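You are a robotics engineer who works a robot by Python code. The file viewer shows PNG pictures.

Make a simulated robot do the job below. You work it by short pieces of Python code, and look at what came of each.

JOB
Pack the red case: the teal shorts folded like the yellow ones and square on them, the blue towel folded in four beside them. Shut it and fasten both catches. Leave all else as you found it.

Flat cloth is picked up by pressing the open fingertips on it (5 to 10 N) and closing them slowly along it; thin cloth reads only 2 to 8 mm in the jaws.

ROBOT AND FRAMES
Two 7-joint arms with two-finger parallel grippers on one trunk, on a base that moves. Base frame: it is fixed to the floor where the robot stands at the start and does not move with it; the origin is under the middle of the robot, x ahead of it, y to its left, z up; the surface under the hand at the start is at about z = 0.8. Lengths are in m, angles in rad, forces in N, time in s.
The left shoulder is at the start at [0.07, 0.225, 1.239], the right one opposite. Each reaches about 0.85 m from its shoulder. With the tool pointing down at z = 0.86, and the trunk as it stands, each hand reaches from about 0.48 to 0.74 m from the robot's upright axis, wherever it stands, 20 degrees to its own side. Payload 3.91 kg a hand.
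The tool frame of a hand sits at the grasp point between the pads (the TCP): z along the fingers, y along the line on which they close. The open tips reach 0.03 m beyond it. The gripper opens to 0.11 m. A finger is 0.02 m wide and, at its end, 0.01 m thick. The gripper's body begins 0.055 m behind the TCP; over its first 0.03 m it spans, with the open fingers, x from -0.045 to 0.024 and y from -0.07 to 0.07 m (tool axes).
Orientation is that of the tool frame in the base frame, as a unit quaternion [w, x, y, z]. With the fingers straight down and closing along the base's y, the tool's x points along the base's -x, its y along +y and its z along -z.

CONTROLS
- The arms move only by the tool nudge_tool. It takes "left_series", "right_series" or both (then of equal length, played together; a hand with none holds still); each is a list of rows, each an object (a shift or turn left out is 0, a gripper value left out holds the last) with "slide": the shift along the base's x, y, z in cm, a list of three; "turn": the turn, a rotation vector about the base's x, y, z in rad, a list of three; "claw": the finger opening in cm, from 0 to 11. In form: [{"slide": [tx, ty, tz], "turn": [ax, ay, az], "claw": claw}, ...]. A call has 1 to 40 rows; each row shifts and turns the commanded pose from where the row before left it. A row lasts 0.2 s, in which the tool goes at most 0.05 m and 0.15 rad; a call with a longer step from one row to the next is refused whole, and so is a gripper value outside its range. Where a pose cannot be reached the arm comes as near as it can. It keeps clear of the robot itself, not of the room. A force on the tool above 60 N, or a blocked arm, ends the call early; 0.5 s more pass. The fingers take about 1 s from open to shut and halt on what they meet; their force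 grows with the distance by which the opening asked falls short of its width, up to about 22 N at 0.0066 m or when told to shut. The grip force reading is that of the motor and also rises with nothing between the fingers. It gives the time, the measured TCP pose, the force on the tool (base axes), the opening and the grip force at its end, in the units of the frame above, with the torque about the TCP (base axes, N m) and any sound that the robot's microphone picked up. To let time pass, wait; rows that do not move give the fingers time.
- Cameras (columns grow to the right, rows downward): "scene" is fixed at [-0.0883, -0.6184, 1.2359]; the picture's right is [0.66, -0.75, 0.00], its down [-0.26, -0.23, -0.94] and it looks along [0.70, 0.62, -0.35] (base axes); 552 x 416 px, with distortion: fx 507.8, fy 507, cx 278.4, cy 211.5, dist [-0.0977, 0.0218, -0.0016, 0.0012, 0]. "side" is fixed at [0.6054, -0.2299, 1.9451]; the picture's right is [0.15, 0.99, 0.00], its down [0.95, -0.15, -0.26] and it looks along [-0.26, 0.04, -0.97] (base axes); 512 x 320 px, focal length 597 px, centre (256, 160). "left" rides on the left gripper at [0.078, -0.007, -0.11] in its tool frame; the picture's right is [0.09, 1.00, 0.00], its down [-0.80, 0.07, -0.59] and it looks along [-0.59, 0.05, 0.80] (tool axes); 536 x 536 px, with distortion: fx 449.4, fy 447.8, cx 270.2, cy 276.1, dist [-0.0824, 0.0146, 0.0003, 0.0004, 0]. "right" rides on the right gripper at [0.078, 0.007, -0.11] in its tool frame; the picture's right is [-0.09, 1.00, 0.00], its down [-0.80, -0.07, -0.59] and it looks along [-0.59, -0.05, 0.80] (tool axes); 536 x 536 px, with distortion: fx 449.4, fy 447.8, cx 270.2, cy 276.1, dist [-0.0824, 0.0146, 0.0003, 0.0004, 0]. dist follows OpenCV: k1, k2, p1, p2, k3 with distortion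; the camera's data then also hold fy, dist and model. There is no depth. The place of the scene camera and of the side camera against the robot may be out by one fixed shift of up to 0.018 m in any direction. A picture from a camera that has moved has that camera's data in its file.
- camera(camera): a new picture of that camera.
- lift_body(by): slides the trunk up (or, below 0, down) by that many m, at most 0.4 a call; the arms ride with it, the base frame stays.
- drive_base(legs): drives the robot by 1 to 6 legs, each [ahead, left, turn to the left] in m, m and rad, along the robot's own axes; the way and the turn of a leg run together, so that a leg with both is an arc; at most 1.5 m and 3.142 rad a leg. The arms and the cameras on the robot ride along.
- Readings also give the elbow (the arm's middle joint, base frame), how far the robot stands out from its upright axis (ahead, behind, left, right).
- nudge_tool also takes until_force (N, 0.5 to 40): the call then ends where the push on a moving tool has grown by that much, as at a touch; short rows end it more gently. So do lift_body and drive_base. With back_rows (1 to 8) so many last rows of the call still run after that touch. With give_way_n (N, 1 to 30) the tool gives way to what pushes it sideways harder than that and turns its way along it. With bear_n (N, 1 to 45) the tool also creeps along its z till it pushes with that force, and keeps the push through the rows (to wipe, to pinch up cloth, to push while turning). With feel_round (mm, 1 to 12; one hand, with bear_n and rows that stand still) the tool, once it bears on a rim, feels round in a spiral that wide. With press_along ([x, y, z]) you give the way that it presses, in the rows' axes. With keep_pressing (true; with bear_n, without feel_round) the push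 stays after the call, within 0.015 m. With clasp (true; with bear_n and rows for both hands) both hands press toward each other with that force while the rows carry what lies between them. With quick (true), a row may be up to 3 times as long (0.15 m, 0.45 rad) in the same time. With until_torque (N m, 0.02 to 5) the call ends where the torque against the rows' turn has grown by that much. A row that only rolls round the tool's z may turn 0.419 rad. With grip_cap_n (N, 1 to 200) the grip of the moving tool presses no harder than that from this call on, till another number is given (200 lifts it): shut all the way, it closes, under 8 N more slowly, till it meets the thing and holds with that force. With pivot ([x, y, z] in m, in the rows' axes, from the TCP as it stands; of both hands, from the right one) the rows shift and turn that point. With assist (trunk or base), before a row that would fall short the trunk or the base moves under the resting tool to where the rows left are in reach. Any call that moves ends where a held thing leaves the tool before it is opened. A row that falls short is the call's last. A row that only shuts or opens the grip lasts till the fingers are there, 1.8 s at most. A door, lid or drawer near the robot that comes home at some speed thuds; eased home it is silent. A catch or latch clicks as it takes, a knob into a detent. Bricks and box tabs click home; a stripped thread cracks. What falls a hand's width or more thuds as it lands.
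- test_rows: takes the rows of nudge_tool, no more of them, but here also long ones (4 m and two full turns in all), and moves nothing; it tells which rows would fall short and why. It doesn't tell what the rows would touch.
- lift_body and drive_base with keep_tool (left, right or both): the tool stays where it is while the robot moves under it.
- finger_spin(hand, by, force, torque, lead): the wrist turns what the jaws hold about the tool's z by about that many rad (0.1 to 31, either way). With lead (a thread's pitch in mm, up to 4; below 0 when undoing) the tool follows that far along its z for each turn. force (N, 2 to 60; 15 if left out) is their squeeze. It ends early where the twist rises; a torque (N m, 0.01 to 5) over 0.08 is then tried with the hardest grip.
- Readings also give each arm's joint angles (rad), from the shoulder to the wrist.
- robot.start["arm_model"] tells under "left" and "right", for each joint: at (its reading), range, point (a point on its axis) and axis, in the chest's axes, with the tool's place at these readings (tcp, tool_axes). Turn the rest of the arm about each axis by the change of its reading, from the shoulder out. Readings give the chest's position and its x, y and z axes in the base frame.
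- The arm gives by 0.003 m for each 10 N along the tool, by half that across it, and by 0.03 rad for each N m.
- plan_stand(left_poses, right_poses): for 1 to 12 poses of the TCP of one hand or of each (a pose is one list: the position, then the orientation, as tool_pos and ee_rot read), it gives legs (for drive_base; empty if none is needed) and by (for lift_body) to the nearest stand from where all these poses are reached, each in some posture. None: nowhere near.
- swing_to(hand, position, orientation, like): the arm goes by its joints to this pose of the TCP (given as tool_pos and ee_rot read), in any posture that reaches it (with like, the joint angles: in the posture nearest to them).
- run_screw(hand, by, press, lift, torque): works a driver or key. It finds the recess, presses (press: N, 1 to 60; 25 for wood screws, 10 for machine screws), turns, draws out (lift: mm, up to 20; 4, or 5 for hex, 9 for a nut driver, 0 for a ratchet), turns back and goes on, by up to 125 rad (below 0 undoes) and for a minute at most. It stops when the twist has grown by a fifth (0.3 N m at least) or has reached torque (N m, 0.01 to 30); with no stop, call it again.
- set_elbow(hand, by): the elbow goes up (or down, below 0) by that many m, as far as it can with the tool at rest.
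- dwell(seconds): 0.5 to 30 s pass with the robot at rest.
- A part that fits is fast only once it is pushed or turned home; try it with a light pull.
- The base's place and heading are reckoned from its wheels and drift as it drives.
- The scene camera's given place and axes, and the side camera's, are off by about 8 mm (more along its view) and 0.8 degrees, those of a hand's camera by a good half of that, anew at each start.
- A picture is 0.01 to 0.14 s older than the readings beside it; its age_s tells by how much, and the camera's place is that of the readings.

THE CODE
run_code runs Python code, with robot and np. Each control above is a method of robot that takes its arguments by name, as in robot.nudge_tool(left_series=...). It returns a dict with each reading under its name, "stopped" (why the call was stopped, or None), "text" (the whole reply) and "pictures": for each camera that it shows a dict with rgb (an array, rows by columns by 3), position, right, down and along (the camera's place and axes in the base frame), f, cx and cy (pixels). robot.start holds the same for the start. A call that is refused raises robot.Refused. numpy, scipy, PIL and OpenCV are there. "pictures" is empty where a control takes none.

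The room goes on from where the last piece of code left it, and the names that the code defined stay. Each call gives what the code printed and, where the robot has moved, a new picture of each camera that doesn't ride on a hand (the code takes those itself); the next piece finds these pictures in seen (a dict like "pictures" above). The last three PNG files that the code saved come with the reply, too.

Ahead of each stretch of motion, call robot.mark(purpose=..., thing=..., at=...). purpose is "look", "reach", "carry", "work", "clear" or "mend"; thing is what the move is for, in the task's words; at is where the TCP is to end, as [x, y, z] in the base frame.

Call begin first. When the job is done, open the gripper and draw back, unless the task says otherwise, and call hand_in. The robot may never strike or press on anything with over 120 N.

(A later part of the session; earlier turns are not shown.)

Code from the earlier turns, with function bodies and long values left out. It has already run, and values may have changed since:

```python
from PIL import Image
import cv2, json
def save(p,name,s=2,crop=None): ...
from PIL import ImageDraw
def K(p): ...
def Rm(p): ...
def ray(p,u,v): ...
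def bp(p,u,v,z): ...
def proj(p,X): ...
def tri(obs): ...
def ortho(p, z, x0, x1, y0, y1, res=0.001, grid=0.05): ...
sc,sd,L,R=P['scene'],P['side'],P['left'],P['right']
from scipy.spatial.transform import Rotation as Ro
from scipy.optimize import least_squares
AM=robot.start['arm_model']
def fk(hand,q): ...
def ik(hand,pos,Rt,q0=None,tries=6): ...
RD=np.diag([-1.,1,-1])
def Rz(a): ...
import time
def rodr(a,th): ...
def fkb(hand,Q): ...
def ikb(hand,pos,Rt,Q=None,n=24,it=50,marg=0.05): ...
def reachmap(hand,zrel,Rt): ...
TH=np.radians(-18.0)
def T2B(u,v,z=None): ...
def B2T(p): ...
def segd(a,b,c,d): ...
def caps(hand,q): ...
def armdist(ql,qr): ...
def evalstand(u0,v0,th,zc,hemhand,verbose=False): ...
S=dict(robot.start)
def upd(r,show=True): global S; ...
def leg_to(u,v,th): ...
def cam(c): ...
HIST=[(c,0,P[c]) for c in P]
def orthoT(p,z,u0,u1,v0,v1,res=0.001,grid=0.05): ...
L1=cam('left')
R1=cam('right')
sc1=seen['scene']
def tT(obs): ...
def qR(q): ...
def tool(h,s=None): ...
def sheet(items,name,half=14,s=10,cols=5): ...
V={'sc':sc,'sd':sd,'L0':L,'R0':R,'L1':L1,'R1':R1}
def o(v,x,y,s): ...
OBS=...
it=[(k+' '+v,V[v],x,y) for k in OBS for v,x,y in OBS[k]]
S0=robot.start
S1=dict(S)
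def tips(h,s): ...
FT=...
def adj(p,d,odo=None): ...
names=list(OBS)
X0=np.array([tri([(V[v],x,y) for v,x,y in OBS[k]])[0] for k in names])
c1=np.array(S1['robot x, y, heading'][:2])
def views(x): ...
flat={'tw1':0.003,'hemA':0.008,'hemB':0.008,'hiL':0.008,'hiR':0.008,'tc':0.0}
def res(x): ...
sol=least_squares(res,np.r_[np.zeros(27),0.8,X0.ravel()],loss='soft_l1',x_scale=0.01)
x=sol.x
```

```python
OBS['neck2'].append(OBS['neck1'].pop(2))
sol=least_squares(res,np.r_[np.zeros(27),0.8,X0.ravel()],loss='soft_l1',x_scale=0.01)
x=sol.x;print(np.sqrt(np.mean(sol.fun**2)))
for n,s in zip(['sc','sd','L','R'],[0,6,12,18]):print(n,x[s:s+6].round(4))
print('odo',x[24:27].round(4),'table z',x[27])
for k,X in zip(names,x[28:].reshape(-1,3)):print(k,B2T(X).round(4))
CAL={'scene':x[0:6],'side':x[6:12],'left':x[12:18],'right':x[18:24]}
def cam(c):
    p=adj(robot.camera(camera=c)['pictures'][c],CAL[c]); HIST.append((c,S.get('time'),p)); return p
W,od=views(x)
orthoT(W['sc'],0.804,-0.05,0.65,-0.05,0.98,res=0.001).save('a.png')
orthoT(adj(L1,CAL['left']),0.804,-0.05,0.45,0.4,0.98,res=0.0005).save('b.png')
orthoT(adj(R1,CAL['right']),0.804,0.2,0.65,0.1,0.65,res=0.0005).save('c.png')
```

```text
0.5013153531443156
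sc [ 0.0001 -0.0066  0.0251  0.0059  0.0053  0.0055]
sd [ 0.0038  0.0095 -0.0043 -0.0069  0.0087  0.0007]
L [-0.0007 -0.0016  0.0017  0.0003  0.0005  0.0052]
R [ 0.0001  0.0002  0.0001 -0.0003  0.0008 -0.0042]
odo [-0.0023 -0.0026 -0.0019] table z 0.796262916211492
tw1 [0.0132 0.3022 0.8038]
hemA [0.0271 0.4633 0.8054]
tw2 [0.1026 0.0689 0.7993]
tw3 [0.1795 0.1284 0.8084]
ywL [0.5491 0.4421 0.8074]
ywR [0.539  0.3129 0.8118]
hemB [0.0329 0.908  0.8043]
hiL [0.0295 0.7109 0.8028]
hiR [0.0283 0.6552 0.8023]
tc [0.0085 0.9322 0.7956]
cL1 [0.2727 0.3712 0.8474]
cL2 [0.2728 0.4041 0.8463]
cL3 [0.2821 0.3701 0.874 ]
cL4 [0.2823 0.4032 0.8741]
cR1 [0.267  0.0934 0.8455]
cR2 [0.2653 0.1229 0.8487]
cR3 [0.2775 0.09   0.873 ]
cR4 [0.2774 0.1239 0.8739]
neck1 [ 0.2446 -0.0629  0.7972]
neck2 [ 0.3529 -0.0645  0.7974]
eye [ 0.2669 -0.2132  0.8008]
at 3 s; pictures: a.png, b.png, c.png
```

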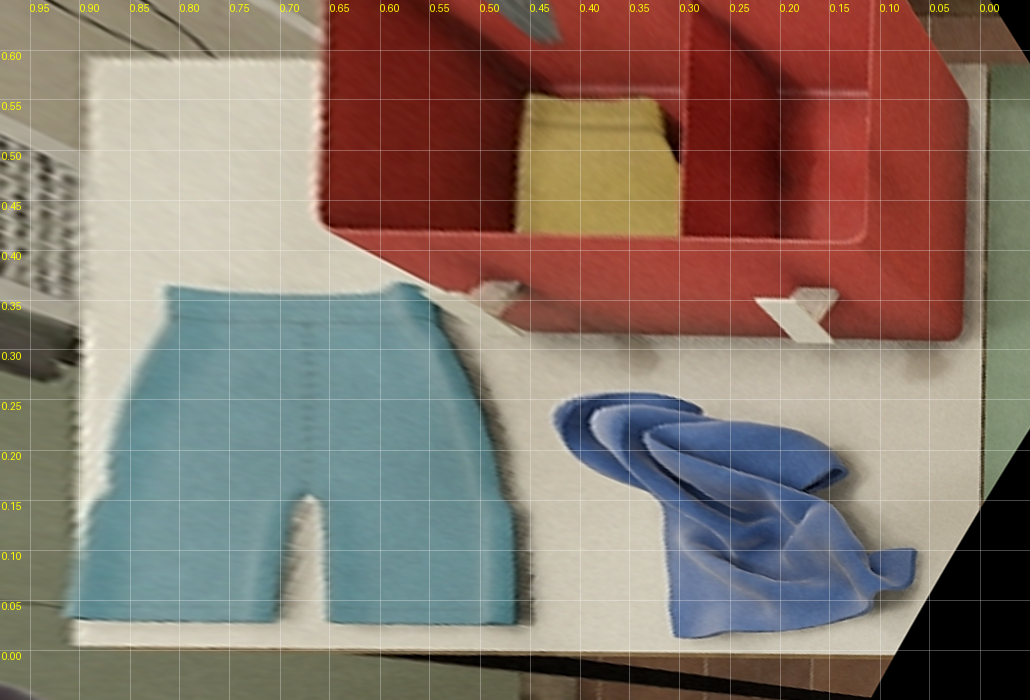

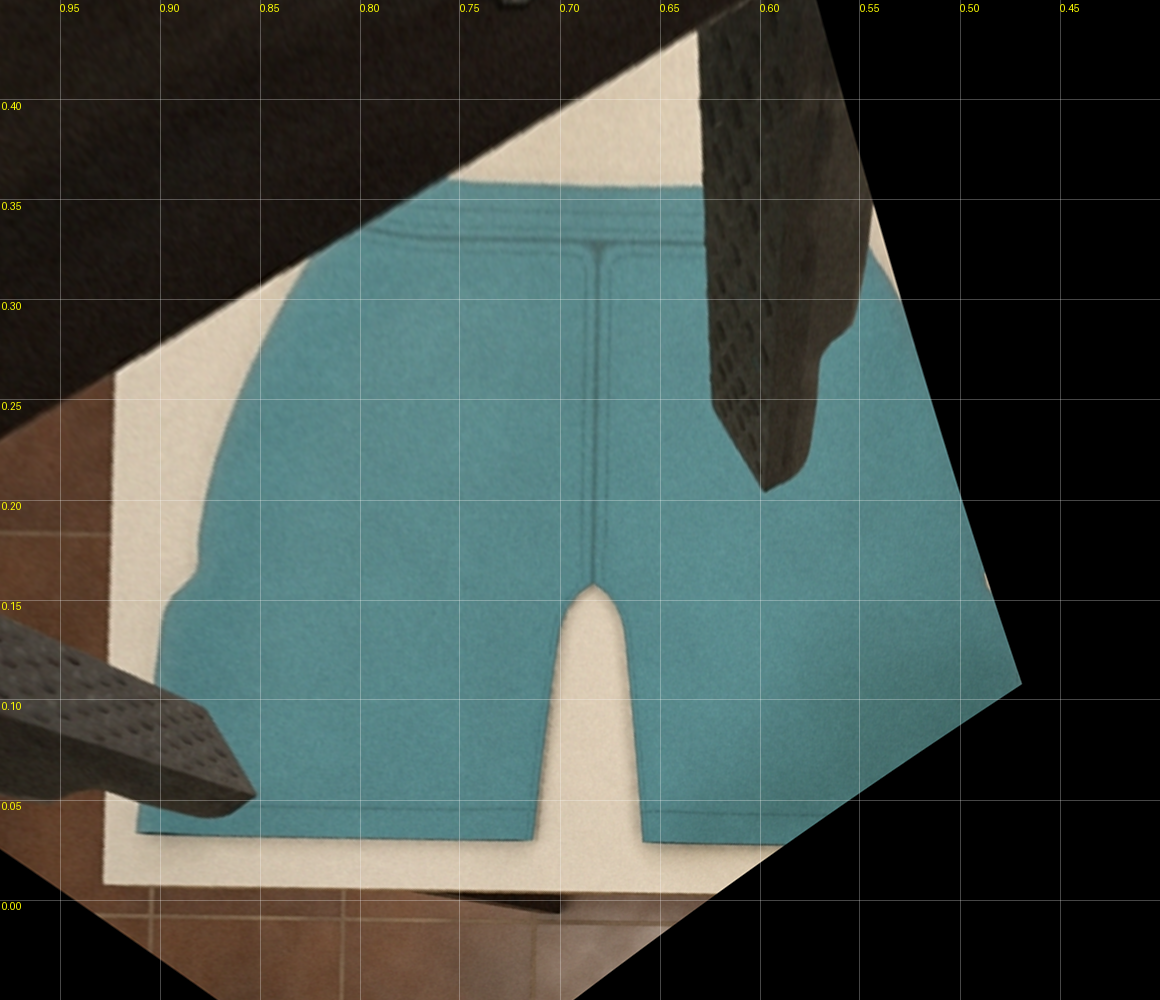

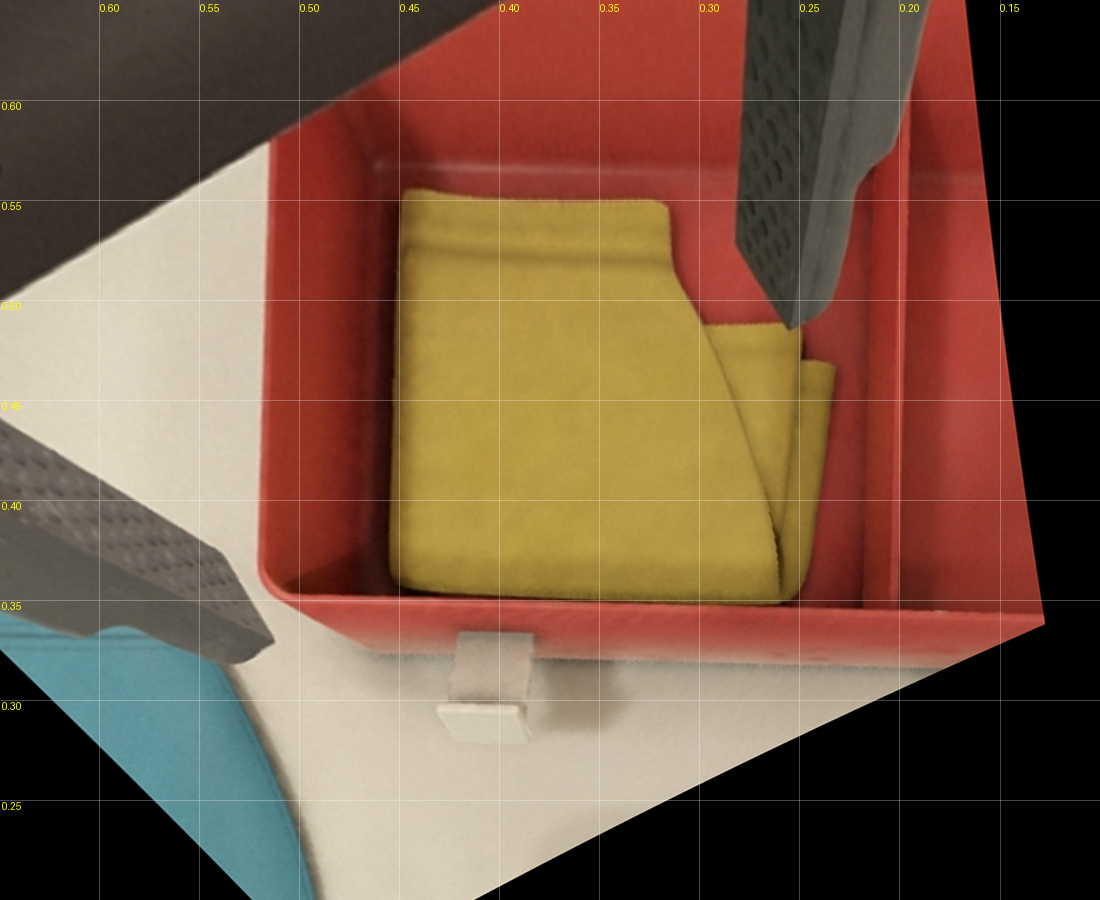

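```python
from scipy.spatial.transform import Slerp
def RT(yaw=0,lu=0,lv=0):
    # yaw in deg about z; lu, lv: wrist leans toward +u / +v by deg
    return Rz(TH)@Ro.from_rotvec(np.radians([-lv,lu,0])).as_matrix()@Rz(np.radians(yaw))@RD
def TIP(u,v,z,Rt): return T2B(u,v,z)-0.03*Rt[:,2]
def cur(h):
    t,Rt=tool(h);return (t,Rt,None)
def rows_from(start,poses):
    rows=[];p0,R0=start[0],start[1]
    for p,Rr,c in poses:
        r={'slide':[float(a) for a in (p-p0)*100],'turn':[float(a) for a in Ro.from_matrix(Rr@R0.T).as_rotvec()]}
        if c is not None:r['claw']=float(c)
        rows.append(r);p0,R0=p,Rr
    return rows
def ease(n,k=0.7):
    t=np.arange(1,n+1)/n; return (1-k)*t+k*(0.5-0.5*np.cos(np.pi*t))
def curve(wps,n,k=0.7,smooth=True):
    # wps: list of (pos,R,claw), the first is the start
    from scipy.interpolate import PchipInterpolator
    Pp=np.array([w[0] for w in wps]);Rs=Ro.from_matrix([w[1] for w in wps])
    d=[max(np.linalg.norm(Pp[i+1]-Pp[i]),0.33*(Rs[i+1]*Rs[i].inv()).magnitude(),1e-4) for i in range(len(wps)-1)]
    s=np.r_[0,np.cumsum(d)];s/=s[-1];tt=np.clip(ease(n,k),0,1)
    pp=PchipInterpolator(s,Pp)(tt) if smooth else np.stack([np.interp(tt,s,Pp[:,i]) for i in range(3)],1)
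    rr=Slerp(s,Rs)(tt).as_matrix()
    out=[]
    for t,a,b in zip(tt,pp,rr):
        j=min(np.searchsorted(s,t-1e-9),len(wps)-1);out.append((a,b,wps[max(j,1)][2]))
    return out
def nrows(wps,v=0.035,w=0.11):
    return int(np.ceil(sum(max(np.linalg.norm(b[0]-a[0])/v,Ro.from_matrix(b[1]@a[1].T).magnitude()/w) for a,b in zip(wps,wps[1:]))*1.12))+1
def series(left=None,right=None):
    kw={}
    if left is not None:kw['left_series']=rows_from(cur('left'),left)
    if right is not None:kw['right_series']=rows_from(cur('right'),right)
    return kw
def plan(left=None,right=None,n=None,v=0.033,k=0.6):
    w={h:[cur(h)]+x for h,x in(('left',left),('right',right)) if x is not None}
    n=n or max(nrows(a,v) for a in w.values())
    return {h:curve(a,n,k) for h,a in w.items()}
def test(pl):
    r=robot.test_rows(**series(**pl));print(r['text']);return r
def go(pl,**kw):
    return upd(robot.nudge_tool(**series(**pl),**kw))
ZT=0.797
def W_(u,v,z,yaw=0,lu=0,lv=0,c=None):
    Rt=RT(yaw,lu,lv);return (TIP(u,v,z,Rt),Rt,c)
for lvL,lvR in [(0,0),(-15,-20),(-30,-25)]:
    l=[W_(0.055,0.886,0.84,c=3.6),W_(0.055,0.886,0.80),W_(0.053,0.80,0.91,lv=lvL*.25),W_(0.051,0.686,0.94,lv=lvL*.5),W_(0.049,0.57,0.91,lv=lvL*.75),W_(0.047,0.504,0.815,lv=lvL)]
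    rr=[W_(0.343,0.783,0.84,c=3.6),W_(0.343,0.783,0.80),W_(0.343,0.74,0.85,lv=lvR*.25),W_(0.343,0.683,0.865,lv=lvR*.5),W_(0.343,0.63,0.85,lv=lvR*.75),W_(0.341,0.597,0.815,lv=lvR)]
    test({'left':l,'right':rr});print('--')
```

```text
left hand would fall short: row 1, 2, 3, 4, 5, 6 (row 1: joint 3, 7 at its end (1 is at the shoulder); short by 0.177 m and 0.332 rad; another posture of the arm reaches the last pose; with assist the robot looks for a place from which the rows are in reach)
right hand would fall short: row 1, 2, 3, 4, 5, 6 (row 1: joint 1, 2 at its end (1 is at the shoulder); short by 0.207 m and 0.244 rad; another posture of the arm reaches the last pose; with assist the robot looks for a place from which the rows are in reach)
--
left hand would fall short: row 1, 2, 3, 4, 5, 6 (row 1: joint 3, 7 at its end (1 is at the shoulder); short by 0.177 m and 0.332 rad; the last pose is in reach with the trunk moved by 0.05 m; with assist the robot looks for a place from which the rows are in reach)
right hand would fall short: row 1, 2, 3, 4, 5, 6 (row 1: joint 1, 2 at its end (1 is at the shoulder); short by 0.207 m and 0.244 rad; another posture of the arm reaches the last pose; with assist the robot looks for a place from which the rows are in reach)
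--
left hand would fall short: row 1, 2, 3, 4, 5, 6 (row 1: joint 3, 7 at its end (1 is at the shoulder); short by 0.177 m and 0.332 rad; no clear posture reaches the last pose from here; it does with the base 0.0 m ahead and -0.1 to the left and the trunk moved by 0.15; it does with the tool turned by [-0.227, -0.087, -0.087] rad about the base axes; with assist the robot looks for a place from which the rows are in reach)
right hand would fall short: row 1, 2, 3, 4, 5, 6 (row 1: joint 1, 2 at its end (1 is at the shoulder); short by 0.207 m and 0.244 rad; another posture of the arm reaches the last pose; with assist the robot looks for a place from which the rows are in reach)
--
at 3 s; pictures: scene, side
```

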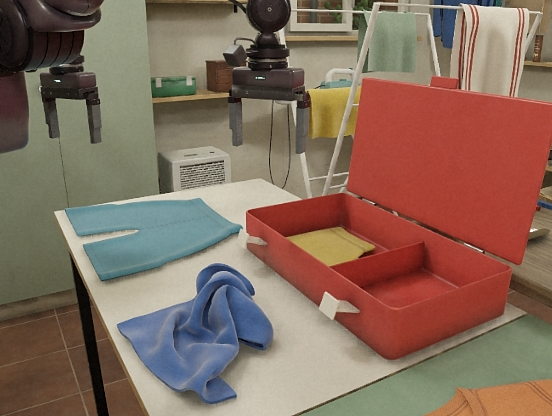

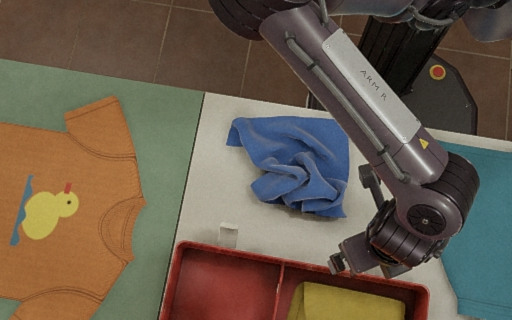

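```python
def chest(s=None):
    s=s or S; return np.array(s['chest position']),np.array(s['chest axes']).T
print(np.array(S['chest axes']))
def toC(p,Rt,ch=None):
    c,A=ch or chest(); return A.T@(p-c),A.T@Rt
print(toC(*tool('left'))[0],fk('left',S['left_joint angles'])[0])
```

```text
[[ 9.734e-01  2.289e-01 -2.900e-03]
 [-2.289e-01  9.734e-01  1.200e-03]
 [ 3.100e-03 -5.000e-04  1.000e+00]]
[ 0.30478274  0.00281169 -0.18012025] [ 0.30203265  0.00475307 -0.17909885]
at 3 s; pictures: none, as the robot has not moved
```

```python
def sols(h,w,n=60,ch=None,show=True,lab=''):
    p,Rt=toC(w[0],w[1],ch);e,Q=ikb(h,p,Rt,n=n,it=60);Q=Q[e<1.5e-3]
    keep=[]
    for q in Q[np.argsort(Q[:,0])] if len(Q) else []:
        if all(np.abs(q-k).max()>0.35 for k in keep):keep.append(q)
    if show:
        print(lab,h,p.round(2),'best',e.min().round(4))
        for q in keep: print('    ',q.round(2),'elbow',fk(h,q)[2][3].round(2))
    return keep
for yaw in (0,180):
    sols('left',W_(0.055,0.886,0.80,yaw),lab=f'B{yaw}')
    sols('left',W_(0.051,0.686,0.94,yaw),lab=f'mid{yaw}')
    sols('left',W_(0.047,0.504,0.815,yaw),lab=f'A{yaw}')
    sols('right',W_(0.343,0.783,0.80,yaw),lab=f'D{yaw}')
    sols('right',W_(0.341,0.597,0.815,yaw,lv=-20),lab=f'C{yaw}')
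```

```text
B0 left [ 0.43  0.19 -0.41] best 0.0
     [-0.01  0.01 -0.11  1.87  0.04 -1.85 -0.47] elbow [ 0.08  0.23 -0.3 ]
     [ 0.04  0.15 -0.3   1.85  0.55 -1.88 -0.77] elbow [ 0.1   0.27 -0.3 ]
     [ 0.09 -0.32  0.31  1.79 -1.03 -1.96  0.15] elbow [ 0.11  0.14 -0.28]
     [ 0.15  0.29 -0.51  1.79  1.02 -1.96 -1.04] elbow [ 0.13  0.3  -0.28]
     [ 1.1   0.78 -1.43  1.72 -1.42 -0.35  1.91] elbow [ 0.27  0.42 -0.1 ]
     [ 1.39  0.76 -1.83  1.76 -1.22 -0.19  2.  ] elbow [ 0.29  0.42 -0.05]
     [ 1.65  0.67 -2.18  1.79 -1.01 -0.06  2.11] elbow [0.31 0.4  0.01]
mid0 left [ 0.32  0.02 -0.27] best 0.0
     [ 1.73  0.32 -1.73  2.11 -1.4   0.07  2.81] elbow [0.35 0.3  0.04]
     [ 2.09  0.21 -2.06  2.15 -0.99  0.24  2.91] elbow [0.33 0.27 0.14]
A0 left [ 0.23 -0.13 -0.39] best 0.0
     [-0.14 -0.23 -0.88  1.76 -0.77 -1.95  1.07] elbow [ 0.04  0.14 -0.29]
     [-0.02 -0.1  -1.07  1.8  -0.21 -1.89  0.73] elbow [ 0.07  0.18 -0.3 ]
     [ 0.08 -0.06 -1.22  1.8   0.19 -1.89  0.49] elbow [ 0.1   0.19 -0.3 ]
     [ 1.29 -0.27 -1.82  1.64 -1.42 -0.28  2.95] elbow [ 0.34  0.13 -0.08]
D0 right [ 0.63 -0.05 -0.41] best 0.0
     [ 0.75 -0.22 -0.22  0.79  0.04 -1.57  0.82] elbow [ 0.28 -0.15 -0.2 ]
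     [ 0.78 -0.26 -0.25  0.74  0.41 -1.55  0.49] elbow [ 0.28 -0.14 -0.19]
     [ 0.79 -0.18 -0.19  0.75 -0.38 -1.55  1.18] elbow [ 0.29 -0.16 -0.19]
     [ 0.88 -0.35 -0.15  0.55  0.84 -1.44  0.08] elbow [ 0.3  -0.12 -0.16]
     [ 0.89 -0.15 -0.21  0.6  -0.77 -1.47  1.56] elbow [ 0.31 -0.18 -0.17]
     [ 1.22 -0.18 -0.63  0.08 -1.09 -0.96  1.94] elbow [ 0.35 -0.16 -0.08]
     [ 1.37 -0.29 -2.46  0.25 -1.07  0.71  2.94] elbow [ 0.34 -0.12 -0.07]
     [ 1.41 -0.35  2.36  0.36  1.02  0.69 -1.3 ] elbow [ 0.35 -0.13 -0.06]
C0 right [ 0.52 -0.21 -0.39] best 0.0
     [ 0.23 -0.26  0.3   1.66  0.15 -1.72  0.14] elbow [ 0.15 -0.15 -0.28]
     [ 0.26 -0.18  0.14  1.62  0.71 -1.74 -0.26] elbow [ 0.16 -0.17 -0.28]
     [ 0.26 -0.31  0.44  1.66 -0.3  -1.72  0.45] elbow [ 0.16 -0.14 -0.27]
     [ 0.3  -0.1   0.04  1.55  1.09 -1.79 -0.54] elbow [ 0.18 -0.19 -0.28]
     [ 0.34 -0.35  0.6   1.61 -0.77 -1.75  0.78] elbow [ 0.18 -0.13 -0.26]
     [ 0.59  0.68 -0.54  1.47 -1.41 -0.51  2.38] elbow [ 0.21 -0.4  -0.19]
     [ 0.82  0.85 -0.96  1.52 -1.22 -0.28  2.51] elbow [ 0.23 -0.44 -0.13]
     [ 1.05  0.91 -1.32  1.55 -1.07 -0.14  2.62] elbow [ 0.24 -0.45 -0.09]
     [ 1.32  0.92 -1.71  1.59 -0.91 -0.02  2.74] elbow [ 0.26 -0.45 -0.05]
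     [ 1.71  0.81 -2.28  1.63 -0.61  0.13  2.95] elbow [ 0.28 -0.43  0.02]
     [ 1.83 -0.33  2.51  1.58  0.93 -0.04 -2.24] elbow [ 0.35 -0.14  0.06]
B180 left [ 0.43  0.19 -0.41] best 0.0
     [-0.02 -0.02 -0.07  1.87 -0.09 -1.85  2.75] elbow [ 0.08  0.22 -0.3 ]
     [ 0.05  0.17 -0.32  1.84  0.59 -1.88  2.35] elbow [ 0.1   0.27 -0.3 ]
     [ 0.15  0.29 -0.52  1.79  1.03 -1.96  2.1 ] elbow [ 0.13  0.3  -0.28]
     [ 1.11  0.78 -1.44  1.72 -1.41 -0.35 -1.23] elbow [ 0.27  0.42 -0.1 ]
     [ 1.64  0.68 -2.16  1.79 -1.02 -0.06 -1.04] elbow [0.31 0.4  0.01]
mid180 left [ 0.32  0.02 -0.27] best 0.0
     [ 1.72  0.32 -1.72  2.11 -1.41  0.07 -0.34] elbow [0.35 0.3  0.04]
A180 left [ 0.23 -0.13 -0.39] best 0.0
     [-0.14 -0.23 -0.88  1.76 -0.76 -1.94 -2.08] elbow [ 0.04  0.14 -0.29]
     [ 0.03 -0.08 -1.14  1.81 -0.03 -1.89 -2.52] elbow [ 0.08  0.19 -0.3 ]
     [ 1.3  -0.28 -1.83  1.64 -1.4  -0.27 -0.18] elbow [ 0.34  0.13 -0.08]
D180 right [ 0.63 -0.05 -0.41] best 0.0
     [ 0.78 -0.26 -0.24  0.74  0.42 -1.55 -2.66] elbow [ 0.28 -0.14 -0.19]
     [ 0.95 -0.13 -0.25  0.52 -0.88 -1.4  -1.47] elbow [ 0.32 -0.18 -0.16]
     [ 1.22 -0.18 -0.62  0.08 -1.08 -0.97 -1.2 ] elbow [ 0.35 -0.16 -0.08]
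     [ 1.37 -0.29 -2.46  0.25 -1.07  0.71 -0.2 ] elbow [ 0.34 -0.12 -0.07]
     [ 1.41 -0.35  2.36  0.36  1.02  0.7   1.84] elbow [ 0.35 -0.13 -0.06]
C180 right [ 0.52 -0.21 -0.39] best 0.0
     [ 0.23 -0.27  0.33  1.67  0.07 -1.72 -2.95] elbow [ 0.15 -0.15 -0.28]
     [ 0.25 -0.19  0.17  1.63  0.61 -1.74  2.95] elbow [ 0.16 -0.17 -0.28]
     [ 0.34 -0.35  0.6   1.61 -0.77 -1.75 -2.36] elbow [ 0.18 -0.13 -0.26]
     [ 0.35 -0.02 -0.06  1.48  1.39 -1.86  2.4 ] elbow [ 0.19 -0.21 -0.27]
     [ 0.62  0.71 -0.61  1.48 -1.38 -0.47 -0.74] elbow [ 0.22 -0.41 -0.18]
     [ 0.82  0.85 -0.97  1.52 -1.22 -0.28 -0.63] elbow [ 0.23 -0.44 -0.13]
     [ 1.15  0.92 -1.47  1.57 -1.01 -0.09 -0.48] elbow [ 0.25 -0.45 -0.08]
     [ 1.51  0.89 -1.98  1.61 -0.78  0.06 -0.31] elbow [ 0.27 -0.44 -0.02]
     [ 1.76  0.78 -2.37  1.64 -0.55  0.15 -0.15] elbow [ 0.29 -0.42  0.03]
     [ 1.82 -0.35  2.48  1.58  0.96 -0.05  0.92] elbow [ 0.35 -0.13  0.06]
at 3 s; pictures: none, as the robot has not moved
```

```python
def Q4(Rt):
    x,y,z,w=Ro.from_matrix(Rt).as_quat();return [float(w),float(x),float(y),float(z)]
def PS(w): return [float(a) for a in w[0]]+Q4(w[1])
def foldposes(lvL,lvR,yl=0,yr=0):
    l=[W_(0.055,0.886,0.80,yl),W_(0.053,0.80,0.90,yl,lv=lvL*.25),W_(0.051,0.686,0.935,yl,lv=lvL*.5),W_(0.049,0.57,0.90,yl,lv=lvL*.75),W_(0.047,0.504,0.815,yl,lv=lvL)]
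    rr=[W_(0.343,0.783,0.80,yr),W_(0.343,0.74,0.85,yr,lv=lvR*.25),W_(0.343,0.683,0.865,yr,lv=lvR*.5),W_(0.343,0.63,0.85,yr,lv=lvR*.75),W_(0.341,0.597,0.815,yr,lv=lvR)]
    return l,rr
for lv in [(0,0),(-15,-20),(-25,-25)]:
    l,rr=foldposes(*lv)
    print(lv,robot.plan_stand(left_poses=[PS(w) for w in l],right_poses=[PS(w) for w in rr])['text'])
def chestat(u0,v0,th,zc): return T2B(u0,v0,zc),Rz(TH+np.radians(th))
def margin(h,Q):
    lo,hi=np.array(AM[h]['range']).T; lo=lo.copy(); lo[3]=0.3
    return np.minimum(Q-lo,hi-Q).min(-1)
def centre(h,p,Rt,Q,it=12):
    lo,hi=np.array(AM[h]['range']).T; lo=lo.copy(); lo[3]=0.3
    for k in range(it):
        g=np.exp(-(Q-lo)/0.15)-np.exp(-(hi-Q)/0.15); g=g/np.maximum(np.abs(g).max(1,keepdims=True),0.3)*0.12
        e,Q=ikb(h,p,Rt,Q=Q+g,it=2,marg=0.0)
    return ikb(h,p,Rt,Q=Q,it=4,marg=0.0)
QN={'left':np.array([0.2,0.15,-0.2,1.6,0.,-1.6,0.]),'right':np.array([0.2,0.15,0.2,1.6,0.,-1.6,0.])}
def follow(h,ws,ch,q0=None):
    Q=(QN[h] if q0 is None else np.array(q0))[None];ms=[];qs=[]
    for w in ws:
        p,Rt=toC(w[0],w[1],ch);e,Q=ikb(h,p,Rt,Q=Q,it=15,marg=0.0);e,Q=centre(h,p,Rt,Q,6)
        ms.append(margin(h,Q)[0] if e[0]<2e-3 else -10*e[0]);qs.append(Q[0].copy())
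    return min(ms),qs
t0=time.time();out=[]
l,rr=foldposes(-20,-20)
for th in [20,32,45,55]:
  for u0 in [-0.15,-0.19,-0.225]:
    for v0 in [0.38,0.44,0.5]:
      for zc in [1.24,1.31]:
        ch=chestat(u0,v0,th,zc)
        a=follow('left',l,ch)[0];b=follow('right',rr,ch)[0]
        out.append((round(min(a,b),2),round(a,2),round(b,2),th,u0,v0,zc))
for o_ in sorted(out,reverse=True)[:15]:print([float(k) for k in o_])
print(time.time()-t0)
```

```text
(0, 0) legs: [[0.075, 0.0, 0.0], [0.0, 0.0, 0.262]]
by: 0.1
(-15, -20) legs: [[0.075, -0.075, 0.0], [0.0, 0.0, 0.524]]
by: 0.1
(-25, -25) legs: None
by: None
[0.02, 0.04, 0.02, 55.0, -0.225, 0.38, 1.31]
[0.02, 0.02, 0.13, 55.0, -0.225, 0.44, 1.31]
[0.02, 0.02, 0.09, 55.0, -0.19, 0.38, 1.31]
[0.01, 0.01, 0.03, 55.0, -0.15, 0.38, 1.31]
[0.0, 0.0, 0.12, 55.0, -0.225, 0.5, 1.31]
[0.0, 0.0, 0.05, 55.0, -0.19, 0.44, 1.31]
[0.0, 0.0, 0.04, 45.0, -0.15, 0.38, 1.31]
[-0.04, -0.04, 0.14, 45.0, -0.225, 0.44, 1.31]
[-0.04, -0.04, 0.0, 55.0, -0.15, 0.44, 1.31]
[-0.07, -0.07, 0.08, 45.0, -0.19, 0.44, 1.31]
[-0.07, -0.07, 0.03, 45.0, -0.15, 0.44, 1.31]
[-0.08, -0.08, 0.04, 55.0, -0.19, 0.5, 1.31]
[-0.1, -0.1, 0.12, 45.0, -0.225, 0.5, 1.31]
[-0.11, -0.11, 0.02, 55.0, -0.15, 0.5, 1.31]
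[-0.11, -0.11, 0.02, 32.0, -0.15, 0.44, 1.31]
7.152763366699219
at 3 s; pictures: scene, side
```

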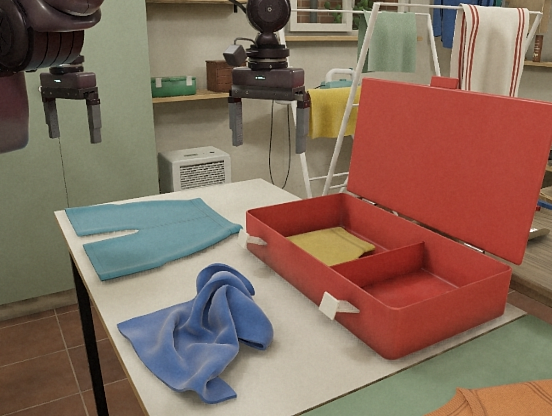

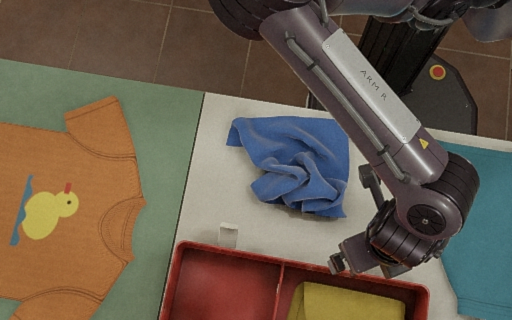

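```python
def foldposes2(lvH,lvW,luW=0,dirn=1,yaw=0):
    hs=[(0.055,0.886,0.80),(0.051,0.686,0.935),(0.047,0.504,0.815)]
    ws=[(0.343,0.783,0.80),(0.343,0.683,0.865),(0.341,0.597,0.815)]
    m=lambda p:(p[0],p[1] if dirn==1 else 1.368-p[1],p[2])
    return [W_(*m(p),yaw,lv=-dirn*lvH*f) for p,f in zip(hs,(0,.5,1))],[W_(*m(p),yaw,lu=luW,lv=-dirn*lvW*f) for p,f in zip(ws,(0,.5,1))]
t0=time.time();out=[]
def ev(th,u0,v0,zc,dirn,hemhand,luW,yaw=0,lvH=25,lvW=20):
    hs,ws=foldposes2(lvH,lvW,luW,dirn,yaw);ch=chestat(u0,v0,th,zc)
    a=follow(hemhand,hs,ch)[0];b=follow('right' if hemhand=='left' else 'left',ws,ch)[0]
    out.append([round(float(k),2) for k in (min(a,b),a,b,th,u0,v0,zc,dirn,luW)])
for dirn in (1,-1):
  for zc in [1.26,1.34]:
    for th in [35,50,65]:
      for u0 in [-0.2,-0.26]:
        for v0 in [0.3,0.37,0.44]: ev(th,u0,v0,zc,dirn,'left',-15)
    for th,u0,v0 in [(-45,-0.22,0.95),(-45,-0.22,1.02),(-60,-0.2,1.0),(-60,-0.2,1.08),(-60,-0.1,1.13),(-75,0,1.15),(-90,0.19,1.15),(-90,0.19,1.2),(-75,-0.15,1.1)]:
        ev(th,u0,v0,zc,dirn,'right',-15 if th>-70 else 0)
for o_ in sorted(out,reverse=True)[:30]:print(o_)
print(time.time()-t0)
```

```text
[0.14, 0.14, 0.19, -60.0, -0.2, 1.0, 1.34, -1.0, -15.0]
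[0.13, 0.14, 0.13, 65.0, -0.2, 0.37, 1.34, 1.0, -15.0]
[0.07, 0.07, 0.13, -45.0, -0.22, 0.95, 1.34, -1.0, -15.0]
[0.06, 0.06, 0.17, 50.0, -0.2, 0.44, 1.34, 1.0, -15.0]
[0.05, 0.08, 0.05, 65.0, -0.2, 0.44, 1.34, 1.0, -15.0]
[0.03, 0.03, 0.28, 65.0, -0.2, 0.44, 1.34, -1.0, -15.0]
[0.03, 0.03, 0.23, 50.0, -0.26, 0.44, 1.34, 1.0, -15.0]
[0.02, 0.02, 0.15, -90.0, 0.19, 1.15, 1.26, -1.0, 0.0]
[0.02, 0.02, 0.08, 50.0, -0.2, 0.44, 1.34, -1.0, -15.0]
[0.01, 0.01, 0.23, 65.0, -0.2, 0.3, 1.26, 1.0, -15.0]
[0.01, 0.01, 0.21, -75.0, 0.0, 1.15, 1.26, -1.0, 0.0]
[0.01, 0.01, 0.17, 65.0, -0.26, 0.37, 1.26, 1.0, -15.0]
[0.0, 0.0, 0.04, -60.0, -0.2, 1.08, 1.26, -1.0, -15.0]
[-0.07, -0.04, -0.07, -60.0, -0.1, 1.13, 1.26, -1.0, -15.0]
[-0.11, 0.1, -0.11, 50.0, -0.2, 0.37, 1.34, 1.0, -15.0]
[-0.11, -0.11, 0.07, 65.0, -0.2, 0.37, 1.26, 1.0, -15.0]
[-0.12, 0.04, -0.12, 35.0, -0.2, 0.44, 1.34, 1.0, -15.0]
[-0.15, -0.15, 0.1, 50.0, -0.26, 0.37, 1.26, 1.0, -15.0]
[-0.17, -0.17, 0.14, -60.0, -0.2, 1.0, 1.26, -1.0, -15.0]
[-0.2, -0.07, -0.2, -60.0, -0.2, 1.0, 1.34, 1.0, -15.0]
[-0.21, -0.21, 0.08, 65.0, -0.26, 0.44, 1.26, 1.0, -15.0]
[-0.23, -0.23, -0.06, 65.0, -0.2, 0.44, 1.26, 1.0, -15.0]
[-0.24, -0.24, -0.09, -45.0, -0.22, 1.02, 1.26, -1.0, -15.0]
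[-0.25, -0.25, 0.11, 65.0, -0.26, 0.44, 1.34, 1.0, -15.0]
[-0.26, -0.26, 0.23, 50.0, -0.2, 0.37, 1.26, 1.0, -15.0]
[-0.26, -0.26, 0.15, 50.0, -0.26, 0.44, 1.26, 1.0, -15.0]
[-0.28, -0.28, 0.14, 65.0, -0.26, 0.44, 1.26, -1.0, -15.0]
[-0.34, -0.34, 0.07, 65.0, -0.26, 0.3, 1.26, 1.0, -15.0]
[-0.36, 0.01, -0.36, -45.0, -0.22, 0.95, 1.34, 1.0, -15.0]
[-0.36, -0.36, 0.19, 50.0, -0.26, 0.44, 1.26, -1.0, -15.0]
6.178581714630127
at 3 s; pictures: none, as the robot has not moved
```

```python
out=[]
for zc in [1.32,1.36,1.40]:
    for th in [50,57,64,71]:
      for u0 in [-0.17,-0.2,-0.23]:
        for v0 in [0.36,0.40,0.44]: ev(th,u0,v0,zc,1,'left',-12,lvH=28)
for o_ in sorted(out,reverse=True)[:12]:print(o_)
o_=sorted(out,reverse=True)[0]
hs,ws=foldposes2(28,20,-12);ch=chestat(o_[4],o_[5],o_[3],o_[6])
for h,w in (('left',hs),('right',ws)):
    for q in follow(h,w,ch)[1]:print(h,q.round(2),fk(h,q)[2][3].round(2),fk(h,q)[0].round(2))
```

```text
[0.24, 0.24, 0.25, 57.0, -0.17, 0.4, 1.4, 1.0, -12.0]
[0.21, 0.21, 0.26, 50.0, -0.17, 0.44, 1.4, 1.0, -12.0]
[0.18, 0.18, 0.22, 57.0, -0.17, 0.36, 1.36, 1.0, -12.0]
[0.16, 0.18, 0.16, 64.0, -0.17, 0.4, 1.4, 1.0, -12.0]
[0.16, 0.16, 0.16, 57.0, -0.2, 0.4, 1.36, 1.0, -12.0]
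[0.15, 0.15, 0.18, 57.0, -0.17, 0.44, 1.4, 1.0, -12.0]
[0.14, 0.15, 0.14, 57.0, -0.17, 0.4, 1.36, 1.0, -12.0]
[0.14, 0.14, 0.24, 50.0, -0.17, 0.4, 1.36, 1.0, -12.0]
[0.13, 0.2, 0.13, 64.0, -0.17, 0.36, 1.36, 1.0, -12.0]
[0.13, 0.15, 0.13, 57.0, -0.2, 0.4, 1.4, 1.0, -12.0]
[0.13, 0.14, 0.13, 50.0, -0.2, 0.4, 1.36, 1.0, -12.0]
[0.12, 0.12, 0.22, 50.0, -0.2, 0.44, 1.4, 1.0, -12.0]
left [ 0.45 -0.08 -0.34  0.83 -0.27 -1.28 -0.4 ] [ 0.22  0.2  -0.26] [ 0.53  0.08 -0.57]
left [ 0.18  0.13 -1.    1.75 -0.1  -1.75  0.09] [ 0.13  0.25 -0.29] [ 0.35 -0.03 -0.44]
left [ 0.32 -0.16 -1.8   1.2   0.04 -1.63  0.71] [ 0.16  0.16 -0.28] [ 0.19 -0.13 -0.56]
right [ 0.59 -0.05 -0.17  0.6   0.29 -1.09  0.89] [ 0.25 -0.21 -0.24] [ 0.6  -0.22 -0.57]
right [ 0.06 -0.    0.05  1.5   0.25 -1.28  0.7 ] [ 0.1  -0.22 -0.3 ] [ 0.51 -0.27 -0.51]
right [-0.16 -0.15  0.46  1.59 -0.26 -1.01  0.75] [ 0.04 -0.19 -0.3 ] [ 0.43 -0.32 -0.56]
at 3 s; pictures: none, as the robot has not moved
```

```python
def emul(w,ch):
    p,Rt=toC(w[0],w[1],ch);c,A=chest();return (c+A@p,A@Rt,w[2])
out=[]
for zc in [1.34,1.38]:
    for th in [45,52,59]:
      for u0 in [-0.15,-0.19]:
        for v0 in [0.36,0.40,0.44]: ev(th,u0,v0,zc,1,'left',-12,lvH=15)
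for o_ in sorted(out,reverse=True)[:8]:
    hs,ws=foldposes2(15,20,-12);ch=chestat(o_[4],o_[5],o_[3],o_[6])
    ql=follow('left',hs,ch)[1];qr=follow('right',ws,ch)[1]
    print(o_,'armdist',[round(armdist(a,b),3) for a,b in zip(ql,qr)],ql[-1].round(2),
      robot.plan_stand(left_poses=[PS(emul(w,ch)) for w in hs],right_poses=[PS(emul(w,ch)) for w in ws])['text'].replace('\n',' '))
```

```text
[0.21, 0.21, 0.25, 59.0, -0.15, 0.36, 1.38, 1.0, -12.0] armdist [np.float64(0.148), np.float64(0.091), np.float64(0.036)] [ 0.23  0.07 -1.48  1.51 -0.11 -1.57  0.55] legs: [[0.075, 0.0, 0.0]] by: -0.1
[0.19, 0.19, 0.26, 52.0, -0.15, 0.4, 1.38, 1.0, -12.0] armdist [np.float64(0.146), np.float64(0.09), np.float64(0.027)] [ 0.21  0.07 -1.51  1.52 -0.09 -1.61  0.67] legs: [[0.075, 0.0, 0.0]] by: -0.1
[0.18, 0.21, 0.18, 59.0, -0.19, 0.4, 1.38, 1.0, -12.0] armdist [np.float64(0.138), np.float64(0.076), np.float64(-0.002)] [ 0.23 -0.11 -1.53  1.32 -0.06 -1.57  0.55] legs: [[0.075, 0.0, 0.0]] by: -0.1
[0.18, 0.18, 0.26, 45.0, -0.15, 0.44, 1.38, 1.0, -12.0] armdist [np.float64(0.145), np.float64(0.089), np.float64(0.017)] [ 0.18  0.05 -1.53  1.5  -0.08 -1.64  0.8 ] legs: [[0.075, 0.0, 0.0]] by: -0.1
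[0.18, 0.18, 0.19, 52.0, -0.15, 0.44, 1.38, 1.0, -12.0] armdist [np.float64(0.14), np.float64(0.083), np.float64(0.008)] [ 0.2  -0.01 -1.59  1.46 -0.06 -1.63  0.73] legs: [[0.075, 0.0, 0.0]] by: -0.1
[0.18, 0.18, 0.18, 52.0, -0.19, 0.44, 1.38, 1.0, -12.0] armdist [np.float64(0.137), np.float64(0.072), np.float64(-0.007)] [ 0.21 -0.12 -1.55  1.32 -0.01 -1.6   0.64] legs: [[0.075, 0.0, 0.0]] by: -0.1
[0.17, 0.2, 0.17, 59.0, -0.15, 0.4, 1.38, 1.0, -12.0] armdist [np.float64(0.14), np.float64(0.085), np.float64(0.016)] [ 0.22  0.01 -1.57  1.47 -0.09 -1.59  0.62] legs: [[0.075, 0.0, 0.0]] by: -0.1
[0.17, 0.17, 0.21, 45.0, -0.19, 0.44, 1.38, 1.0, -12.0] armdist [np.float64(0.146), np.float64(0.082), np.float64(0.004)] [ 0.21 -0.06 -1.48  1.38 -0.01 -1.62  0.69] legs: [[0.075, 0.0, 0.0]] by: -0.1
at 3 s; pictures: scene, side
```

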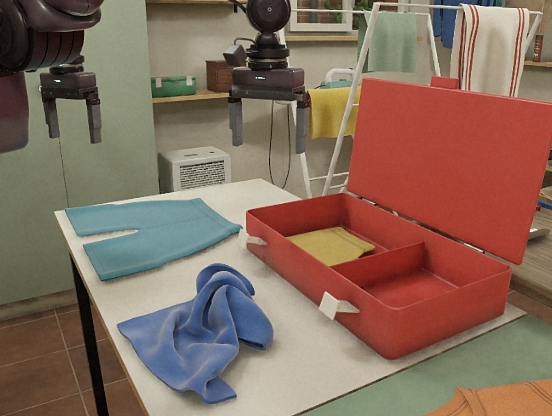

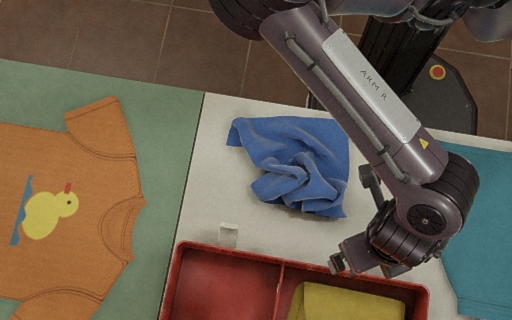

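```python
x_,y_,h_=S['robot x, y, heading'];u0,v0=B2T([x_,y_]);th0=np.degrees(h_-TH);print(u0,v0,th0)
hs,ws=foldposes2(32,22,-14)
hs[1]=W_(0.051,0.70,0.93,lv=-12);ws[1]=W_(0.343,0.69,0.862,lu=-14,lv=-12)
for zc in [1.24,1.28,1.32,1.36]:
    ch=chestat(u0,v0,th0,zc)
    a,ql=follow('left',hs[:2],ch);b,qr=follow('right',ws[:2],ch)
    print(zc,round(a,2),round(b,2),ql[0].round(2),ql[1].round(2),qr[0].round(2),robot.plan_stand(left_poses=[PS(emul(w,ch)) for w in hs[:2]],right_poses=[PS(emul(w,ch)) for w in ws[:2]])['text'].replace('\n',' '))
out=[]
for zc in [1.28,1.32]:
  for th in [31,40,48]:
    for uu in [-0.17,-0.21]:
      for vv in [0.3,0.34,0.38]:
        ch=chestat(uu,vv,th,zc)
        a,ql=follow('left',hs[1:],ch);b,qr=follow('right',ws[1:],ch)
        out.append([round(float(k),2) for k in (min(a,b),a,b,armdist(ql[-1],qr[-1]),th,uu,vv,zc)]+[ql[-1].round(2)])
for o_ in sorted(out,key=lambda a:-a[0])[:10]:
    ch=chestat(o_[5],o_[6],o_[4],o_[7])
    print(o_,robot.plan_stand(left_poses=[PS(emul(w,ch)) for w in hs[1:]],right_poses=[PS(emul(w,ch)) for w in ws[1:]])['text'].replace('\n',' '))
```

```text
-0.2194052945276688 0.49986517855640533 31.178029288008933
1.24 -0.64 0.26 [-0.01 -0.04 -0.04  1.85 -0.17 -1.85 -0.34] [-0.07  0.11 -0.64  2.22 -0.34 -2.01  0.42] [ 0.63 -0.14 -0.5   0.99  0.28 -1.49  0.77] legs: [[0.075, 0.0, 0.0]] by: -0.1
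1.28 -0.35 0.24 [-0.03 -0.03 -0.05  1.76 -0.18 -1.74 -0.32] [ 0.14  0.28 -0.93  2.13  0.18 -2.01  0.21] [ 0.63 -0.16 -0.48  0.87  0.24 -1.37  0.8 ] legs: [[0.075, 0.0, 0.0]] by: -0.1
1.32 -0.07 0.21 [-0.03 -0.01 -0.06  1.66 -0.19 -1.63 -0.3 ] [ 0.09  0.2  -0.87  2.05  0.   -2.01  0.32] [ 0.66 -0.19 -0.47  0.7   0.2  -1.24  0.85] legs: [[0.075, 0.0, 0.0]] by: -0.1
1.36 0.08 0.12 [-0.03  0.01 -0.08  1.54 -0.19 -1.52 -0.28] [ 0.08  0.21 -0.89  1.97 -0.01 -1.92  0.35] [ 0.75 -0.23 -0.45  0.42  0.12 -1.06  0.93] legs: [[0.15, 0.075, 0.0]] by: 0.0
[0.12, 0.12, 0.27, 0.0, 48.0, -0.21, 0.3, 1.32, array([ 0.43,  0.05, -1.5 ,  1.51, -0.09, -1.82,  0.67])] legs: [[0.075, 0.0, 0.0]] by: 0.0
[0.1, 0.1, 0.21, 0.03, 40.0, -0.17, 0.3, 1.32, array([ 0.33,  0.24, -1.42,  1.71, -0.22, -1.89,  0.87])] legs: [[0.075, 0.075, 0.0]] by: 0.0
[0.1, 0.1, 0.21, 0.01, 40.0, -0.21, 0.3, 1.32, array([ 0.38,  0.15, -1.41,  1.59, -0.14, -1.86,  0.76])] legs: [[0.075, 0.075, 0.0]] by: 0.0
[0.1, 0.1, 0.28, 0.01, 48.0, -0.17, 0.3, 1.32, array([ 0.39,  0.15, -1.51,  1.64, -0.17, -1.85,  0.78])] legs: [[0.075, 0.0, 0.0]] by: 0.0
[0.09, 0.09, 0.24, -0.02, 48.0, -0.21, 0.34, 1.32, array([ 0.41, -0.03, -1.55,  1.46, -0.1 , -1.85,  0.73])] legs: [[0.075, 0.0, 0.0]] by: 0.0
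[0.08, 0.08, 0.25, -0.0, 48.0, -0.17, 0.34, 1.32, array([ 0.37,  0.07, -1.56,  1.59, -0.18, -1.89,  0.84])] legs: [] by: 0.0
[0.07, 0.07, 0.14, 0.01, 31.0, -0.21, 0.34, 1.32, array([ 0.31,  0.17, -1.35,  1.62, -0.18, -1.93,  0.91])] legs: [[0.075, 0.075, 0.0]] by: 0.0
[0.07, 0.07, 0.27, 0.01, 40.0, -0.17, 0.34, 1.32, array([ 0.32,  0.15, -1.47,  1.66, -0.22, -1.92,  0.92])] legs: [[0.075, 0.0, 0.0]] by: 0.0
[0.07, 0.07, 0.26, -0.01, 40.0, -0.21, 0.34, 1.32, array([ 0.38,  0.06, -1.46,  1.54, -0.14, -1.89,  0.82])] legs: [[0.075, 0.0, 0.0]] by: 0.0
[0.07, 0.07, 0.2, -0.03, 48.0, -0.21, 0.38, 1.32, array([ 0.39, -0.12, -1.6 ,  1.39, -0.1 , -1.88,  0.79])] legs: [[0.075, -0.075, 0.0]] by: 0.0
at 3 s; pictures: scene, side
```

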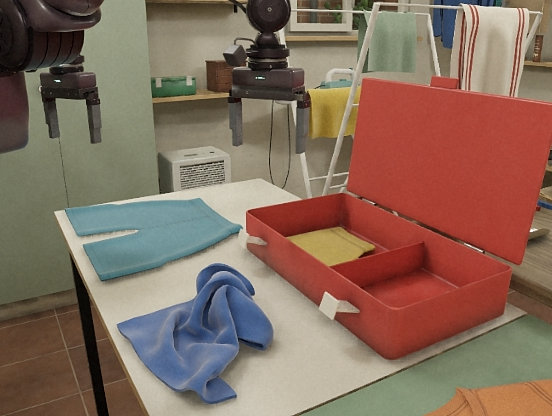

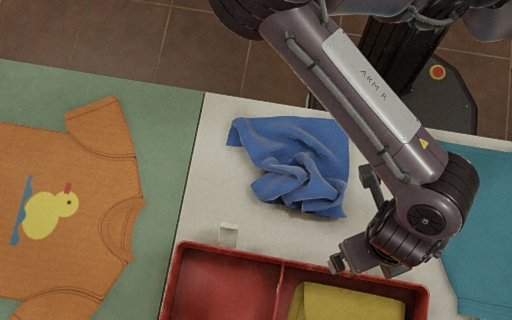

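```python
def short(txt): return ' | '.join(l[:230] for l in txt.split('\n'))
def trial(uu,vv,th,zc,lvH=15,lvW=15,luW=-12,yl=180,yr=180):
    ch=chestat(uu,vv,th,zc)
    l,rr=foldposes(-lvH,-lvW,yl,yr)
    rr=[W_(0.343,0.783,0.80,yr,luW),W_(0.343,0.74,0.85,yr,luW,-lvW*.25),W_(0.343,0.683,0.865,yr,luW,-lvW*.5),W_(0.343,0.63,0.85,yr,luW,-lvW*.75),W_(0.341,0.597,0.815,yr,luW,-lvW)]
    l=[W_(0.055,0.886,0.86,yl)]+l;rr=[W_(0.343,0.783,0.86,yr,luW)]+rr
    t0=time.time()
    r=robot.test_rows(**series([emul(w,ch) for w in l],[emul(w,ch) for w in rr]))
    print((uu,vv,th,zc),round(time.time()-t0,1),short(r['text']))
trial(-0.219,0.5,31.2,1.24)
trial(-0.219,0.5,31.2,1.32)
trial(-0.16,0.43,50,1.35)
trial(-0.16,0.43,50,1.28)
trial(-0.14,0.47,55,1.33)
trial(-0.14,0.47,40,1.33)
```

```text
(-0.219, 0.5, 31.2, 1.24) 0.9 left hand would fall short: row 6 (row 6: the arm would meet the robot's body; short by 0.097 m and 0.07 rad; the last pose is in reach with the trunk moved by -0.5 m; with assist the robot looks for a place from which the rows ar | right hand would fall short: row 1, 2, 3, 4, 5, 6 (row 1: joint 1, 2 at its end (1 is at the shoulder); short by 0.214 m and 1.134 rad; another posture of the arm reaches the last pose; with assist the robot looks for a place from
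(-0.219, 0.5, 31.2, 1.32) 0.9 left hand would fall short: row 6 (row 6: the arm would meet the robot's body; short by 0.097 m and 0.07 rad; the last pose is in reach with the trunk moved by -0.6 m; with assist the robot looks for a place from which the rows ar | right hand would fall short: row 1, 2, 3, 4, 5, 6 (row 1: joint 1, 2 at its end (1 is at the shoulder); short by 0.249 m and 1.239 rad; another posture of the arm reaches the last pose; with assist the robot looks for a place from
(-0.16, 0.43, 50, 1.35) 0.8 left hand would fall short: row 6 (row 6: the arm would meet the robot's body; short by 0.096 m and 0.052 rad; another posture of the arm reaches the last pose; with assist the robot looks for a place from which the rows are in re | right hand would fall short: row 1, 2, 3, 4, 5, 6 (row 1: joint 1, 2 at its end (1 is at the shoulder); short by 0.186 m and 0.925 rad; another posture of the arm reaches the last pose; with assist the robot looks for a place from
(-0.16, 0.43, 50, 1.28) 0.8 left hand would fall short: row 6 (row 6: the arm would meet the robot's body; short by 0.109 m and 0.052 rad; another posture of the arm reaches the last pose; with assist the robot looks for a place from which the rows are in re | right hand would fall short: row 1, 2, 3, 4, 5, 6 (row 1: joint 1, 2 at its end (1 is at the shoulder); short by 0.146 m and 0.803 rad; another posture of the arm reaches the last pose; with assist the robot looks for a place from
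(-0.14, 0.47, 55, 1.33) 0.7 left hand would fall short: row 5, 6 (row 5: the arm would meet the robot's body; short by 0.05 m and 0.017 rad; another posture of the arm reaches the last pose; with assist the robot looks for a place from which the rows are in  | right hand would fall short: row 1, 2, 3, 4, 5, 6 (row 1: joint 1, 2 at its end (1 is at the shoulder); short by 0.111 m and 0.628 rad; another posture of the arm reaches the last pose; with assist the robot looks for a place from
(-0.14, 0.47, 40, 1.33) 0.9 left hand would fall short: row 5, 6 (row 5: the arm would meet the robot's body; short by 0.02 m and 0.017 rad; another posture of the arm reaches the last pose; with assist the robot looks for a place from which the rows are in  | right hand would fall short: row 1, 2, 3, 4, 5, 6 (row 1: joint 1, 2 at its end (1 is at the shoulder); short by 0.214 m and 1.082 rad; another posture of the arm reaches the last pose; with assist the robot looks for a place from
at 3 s; pictures: scene, side
```

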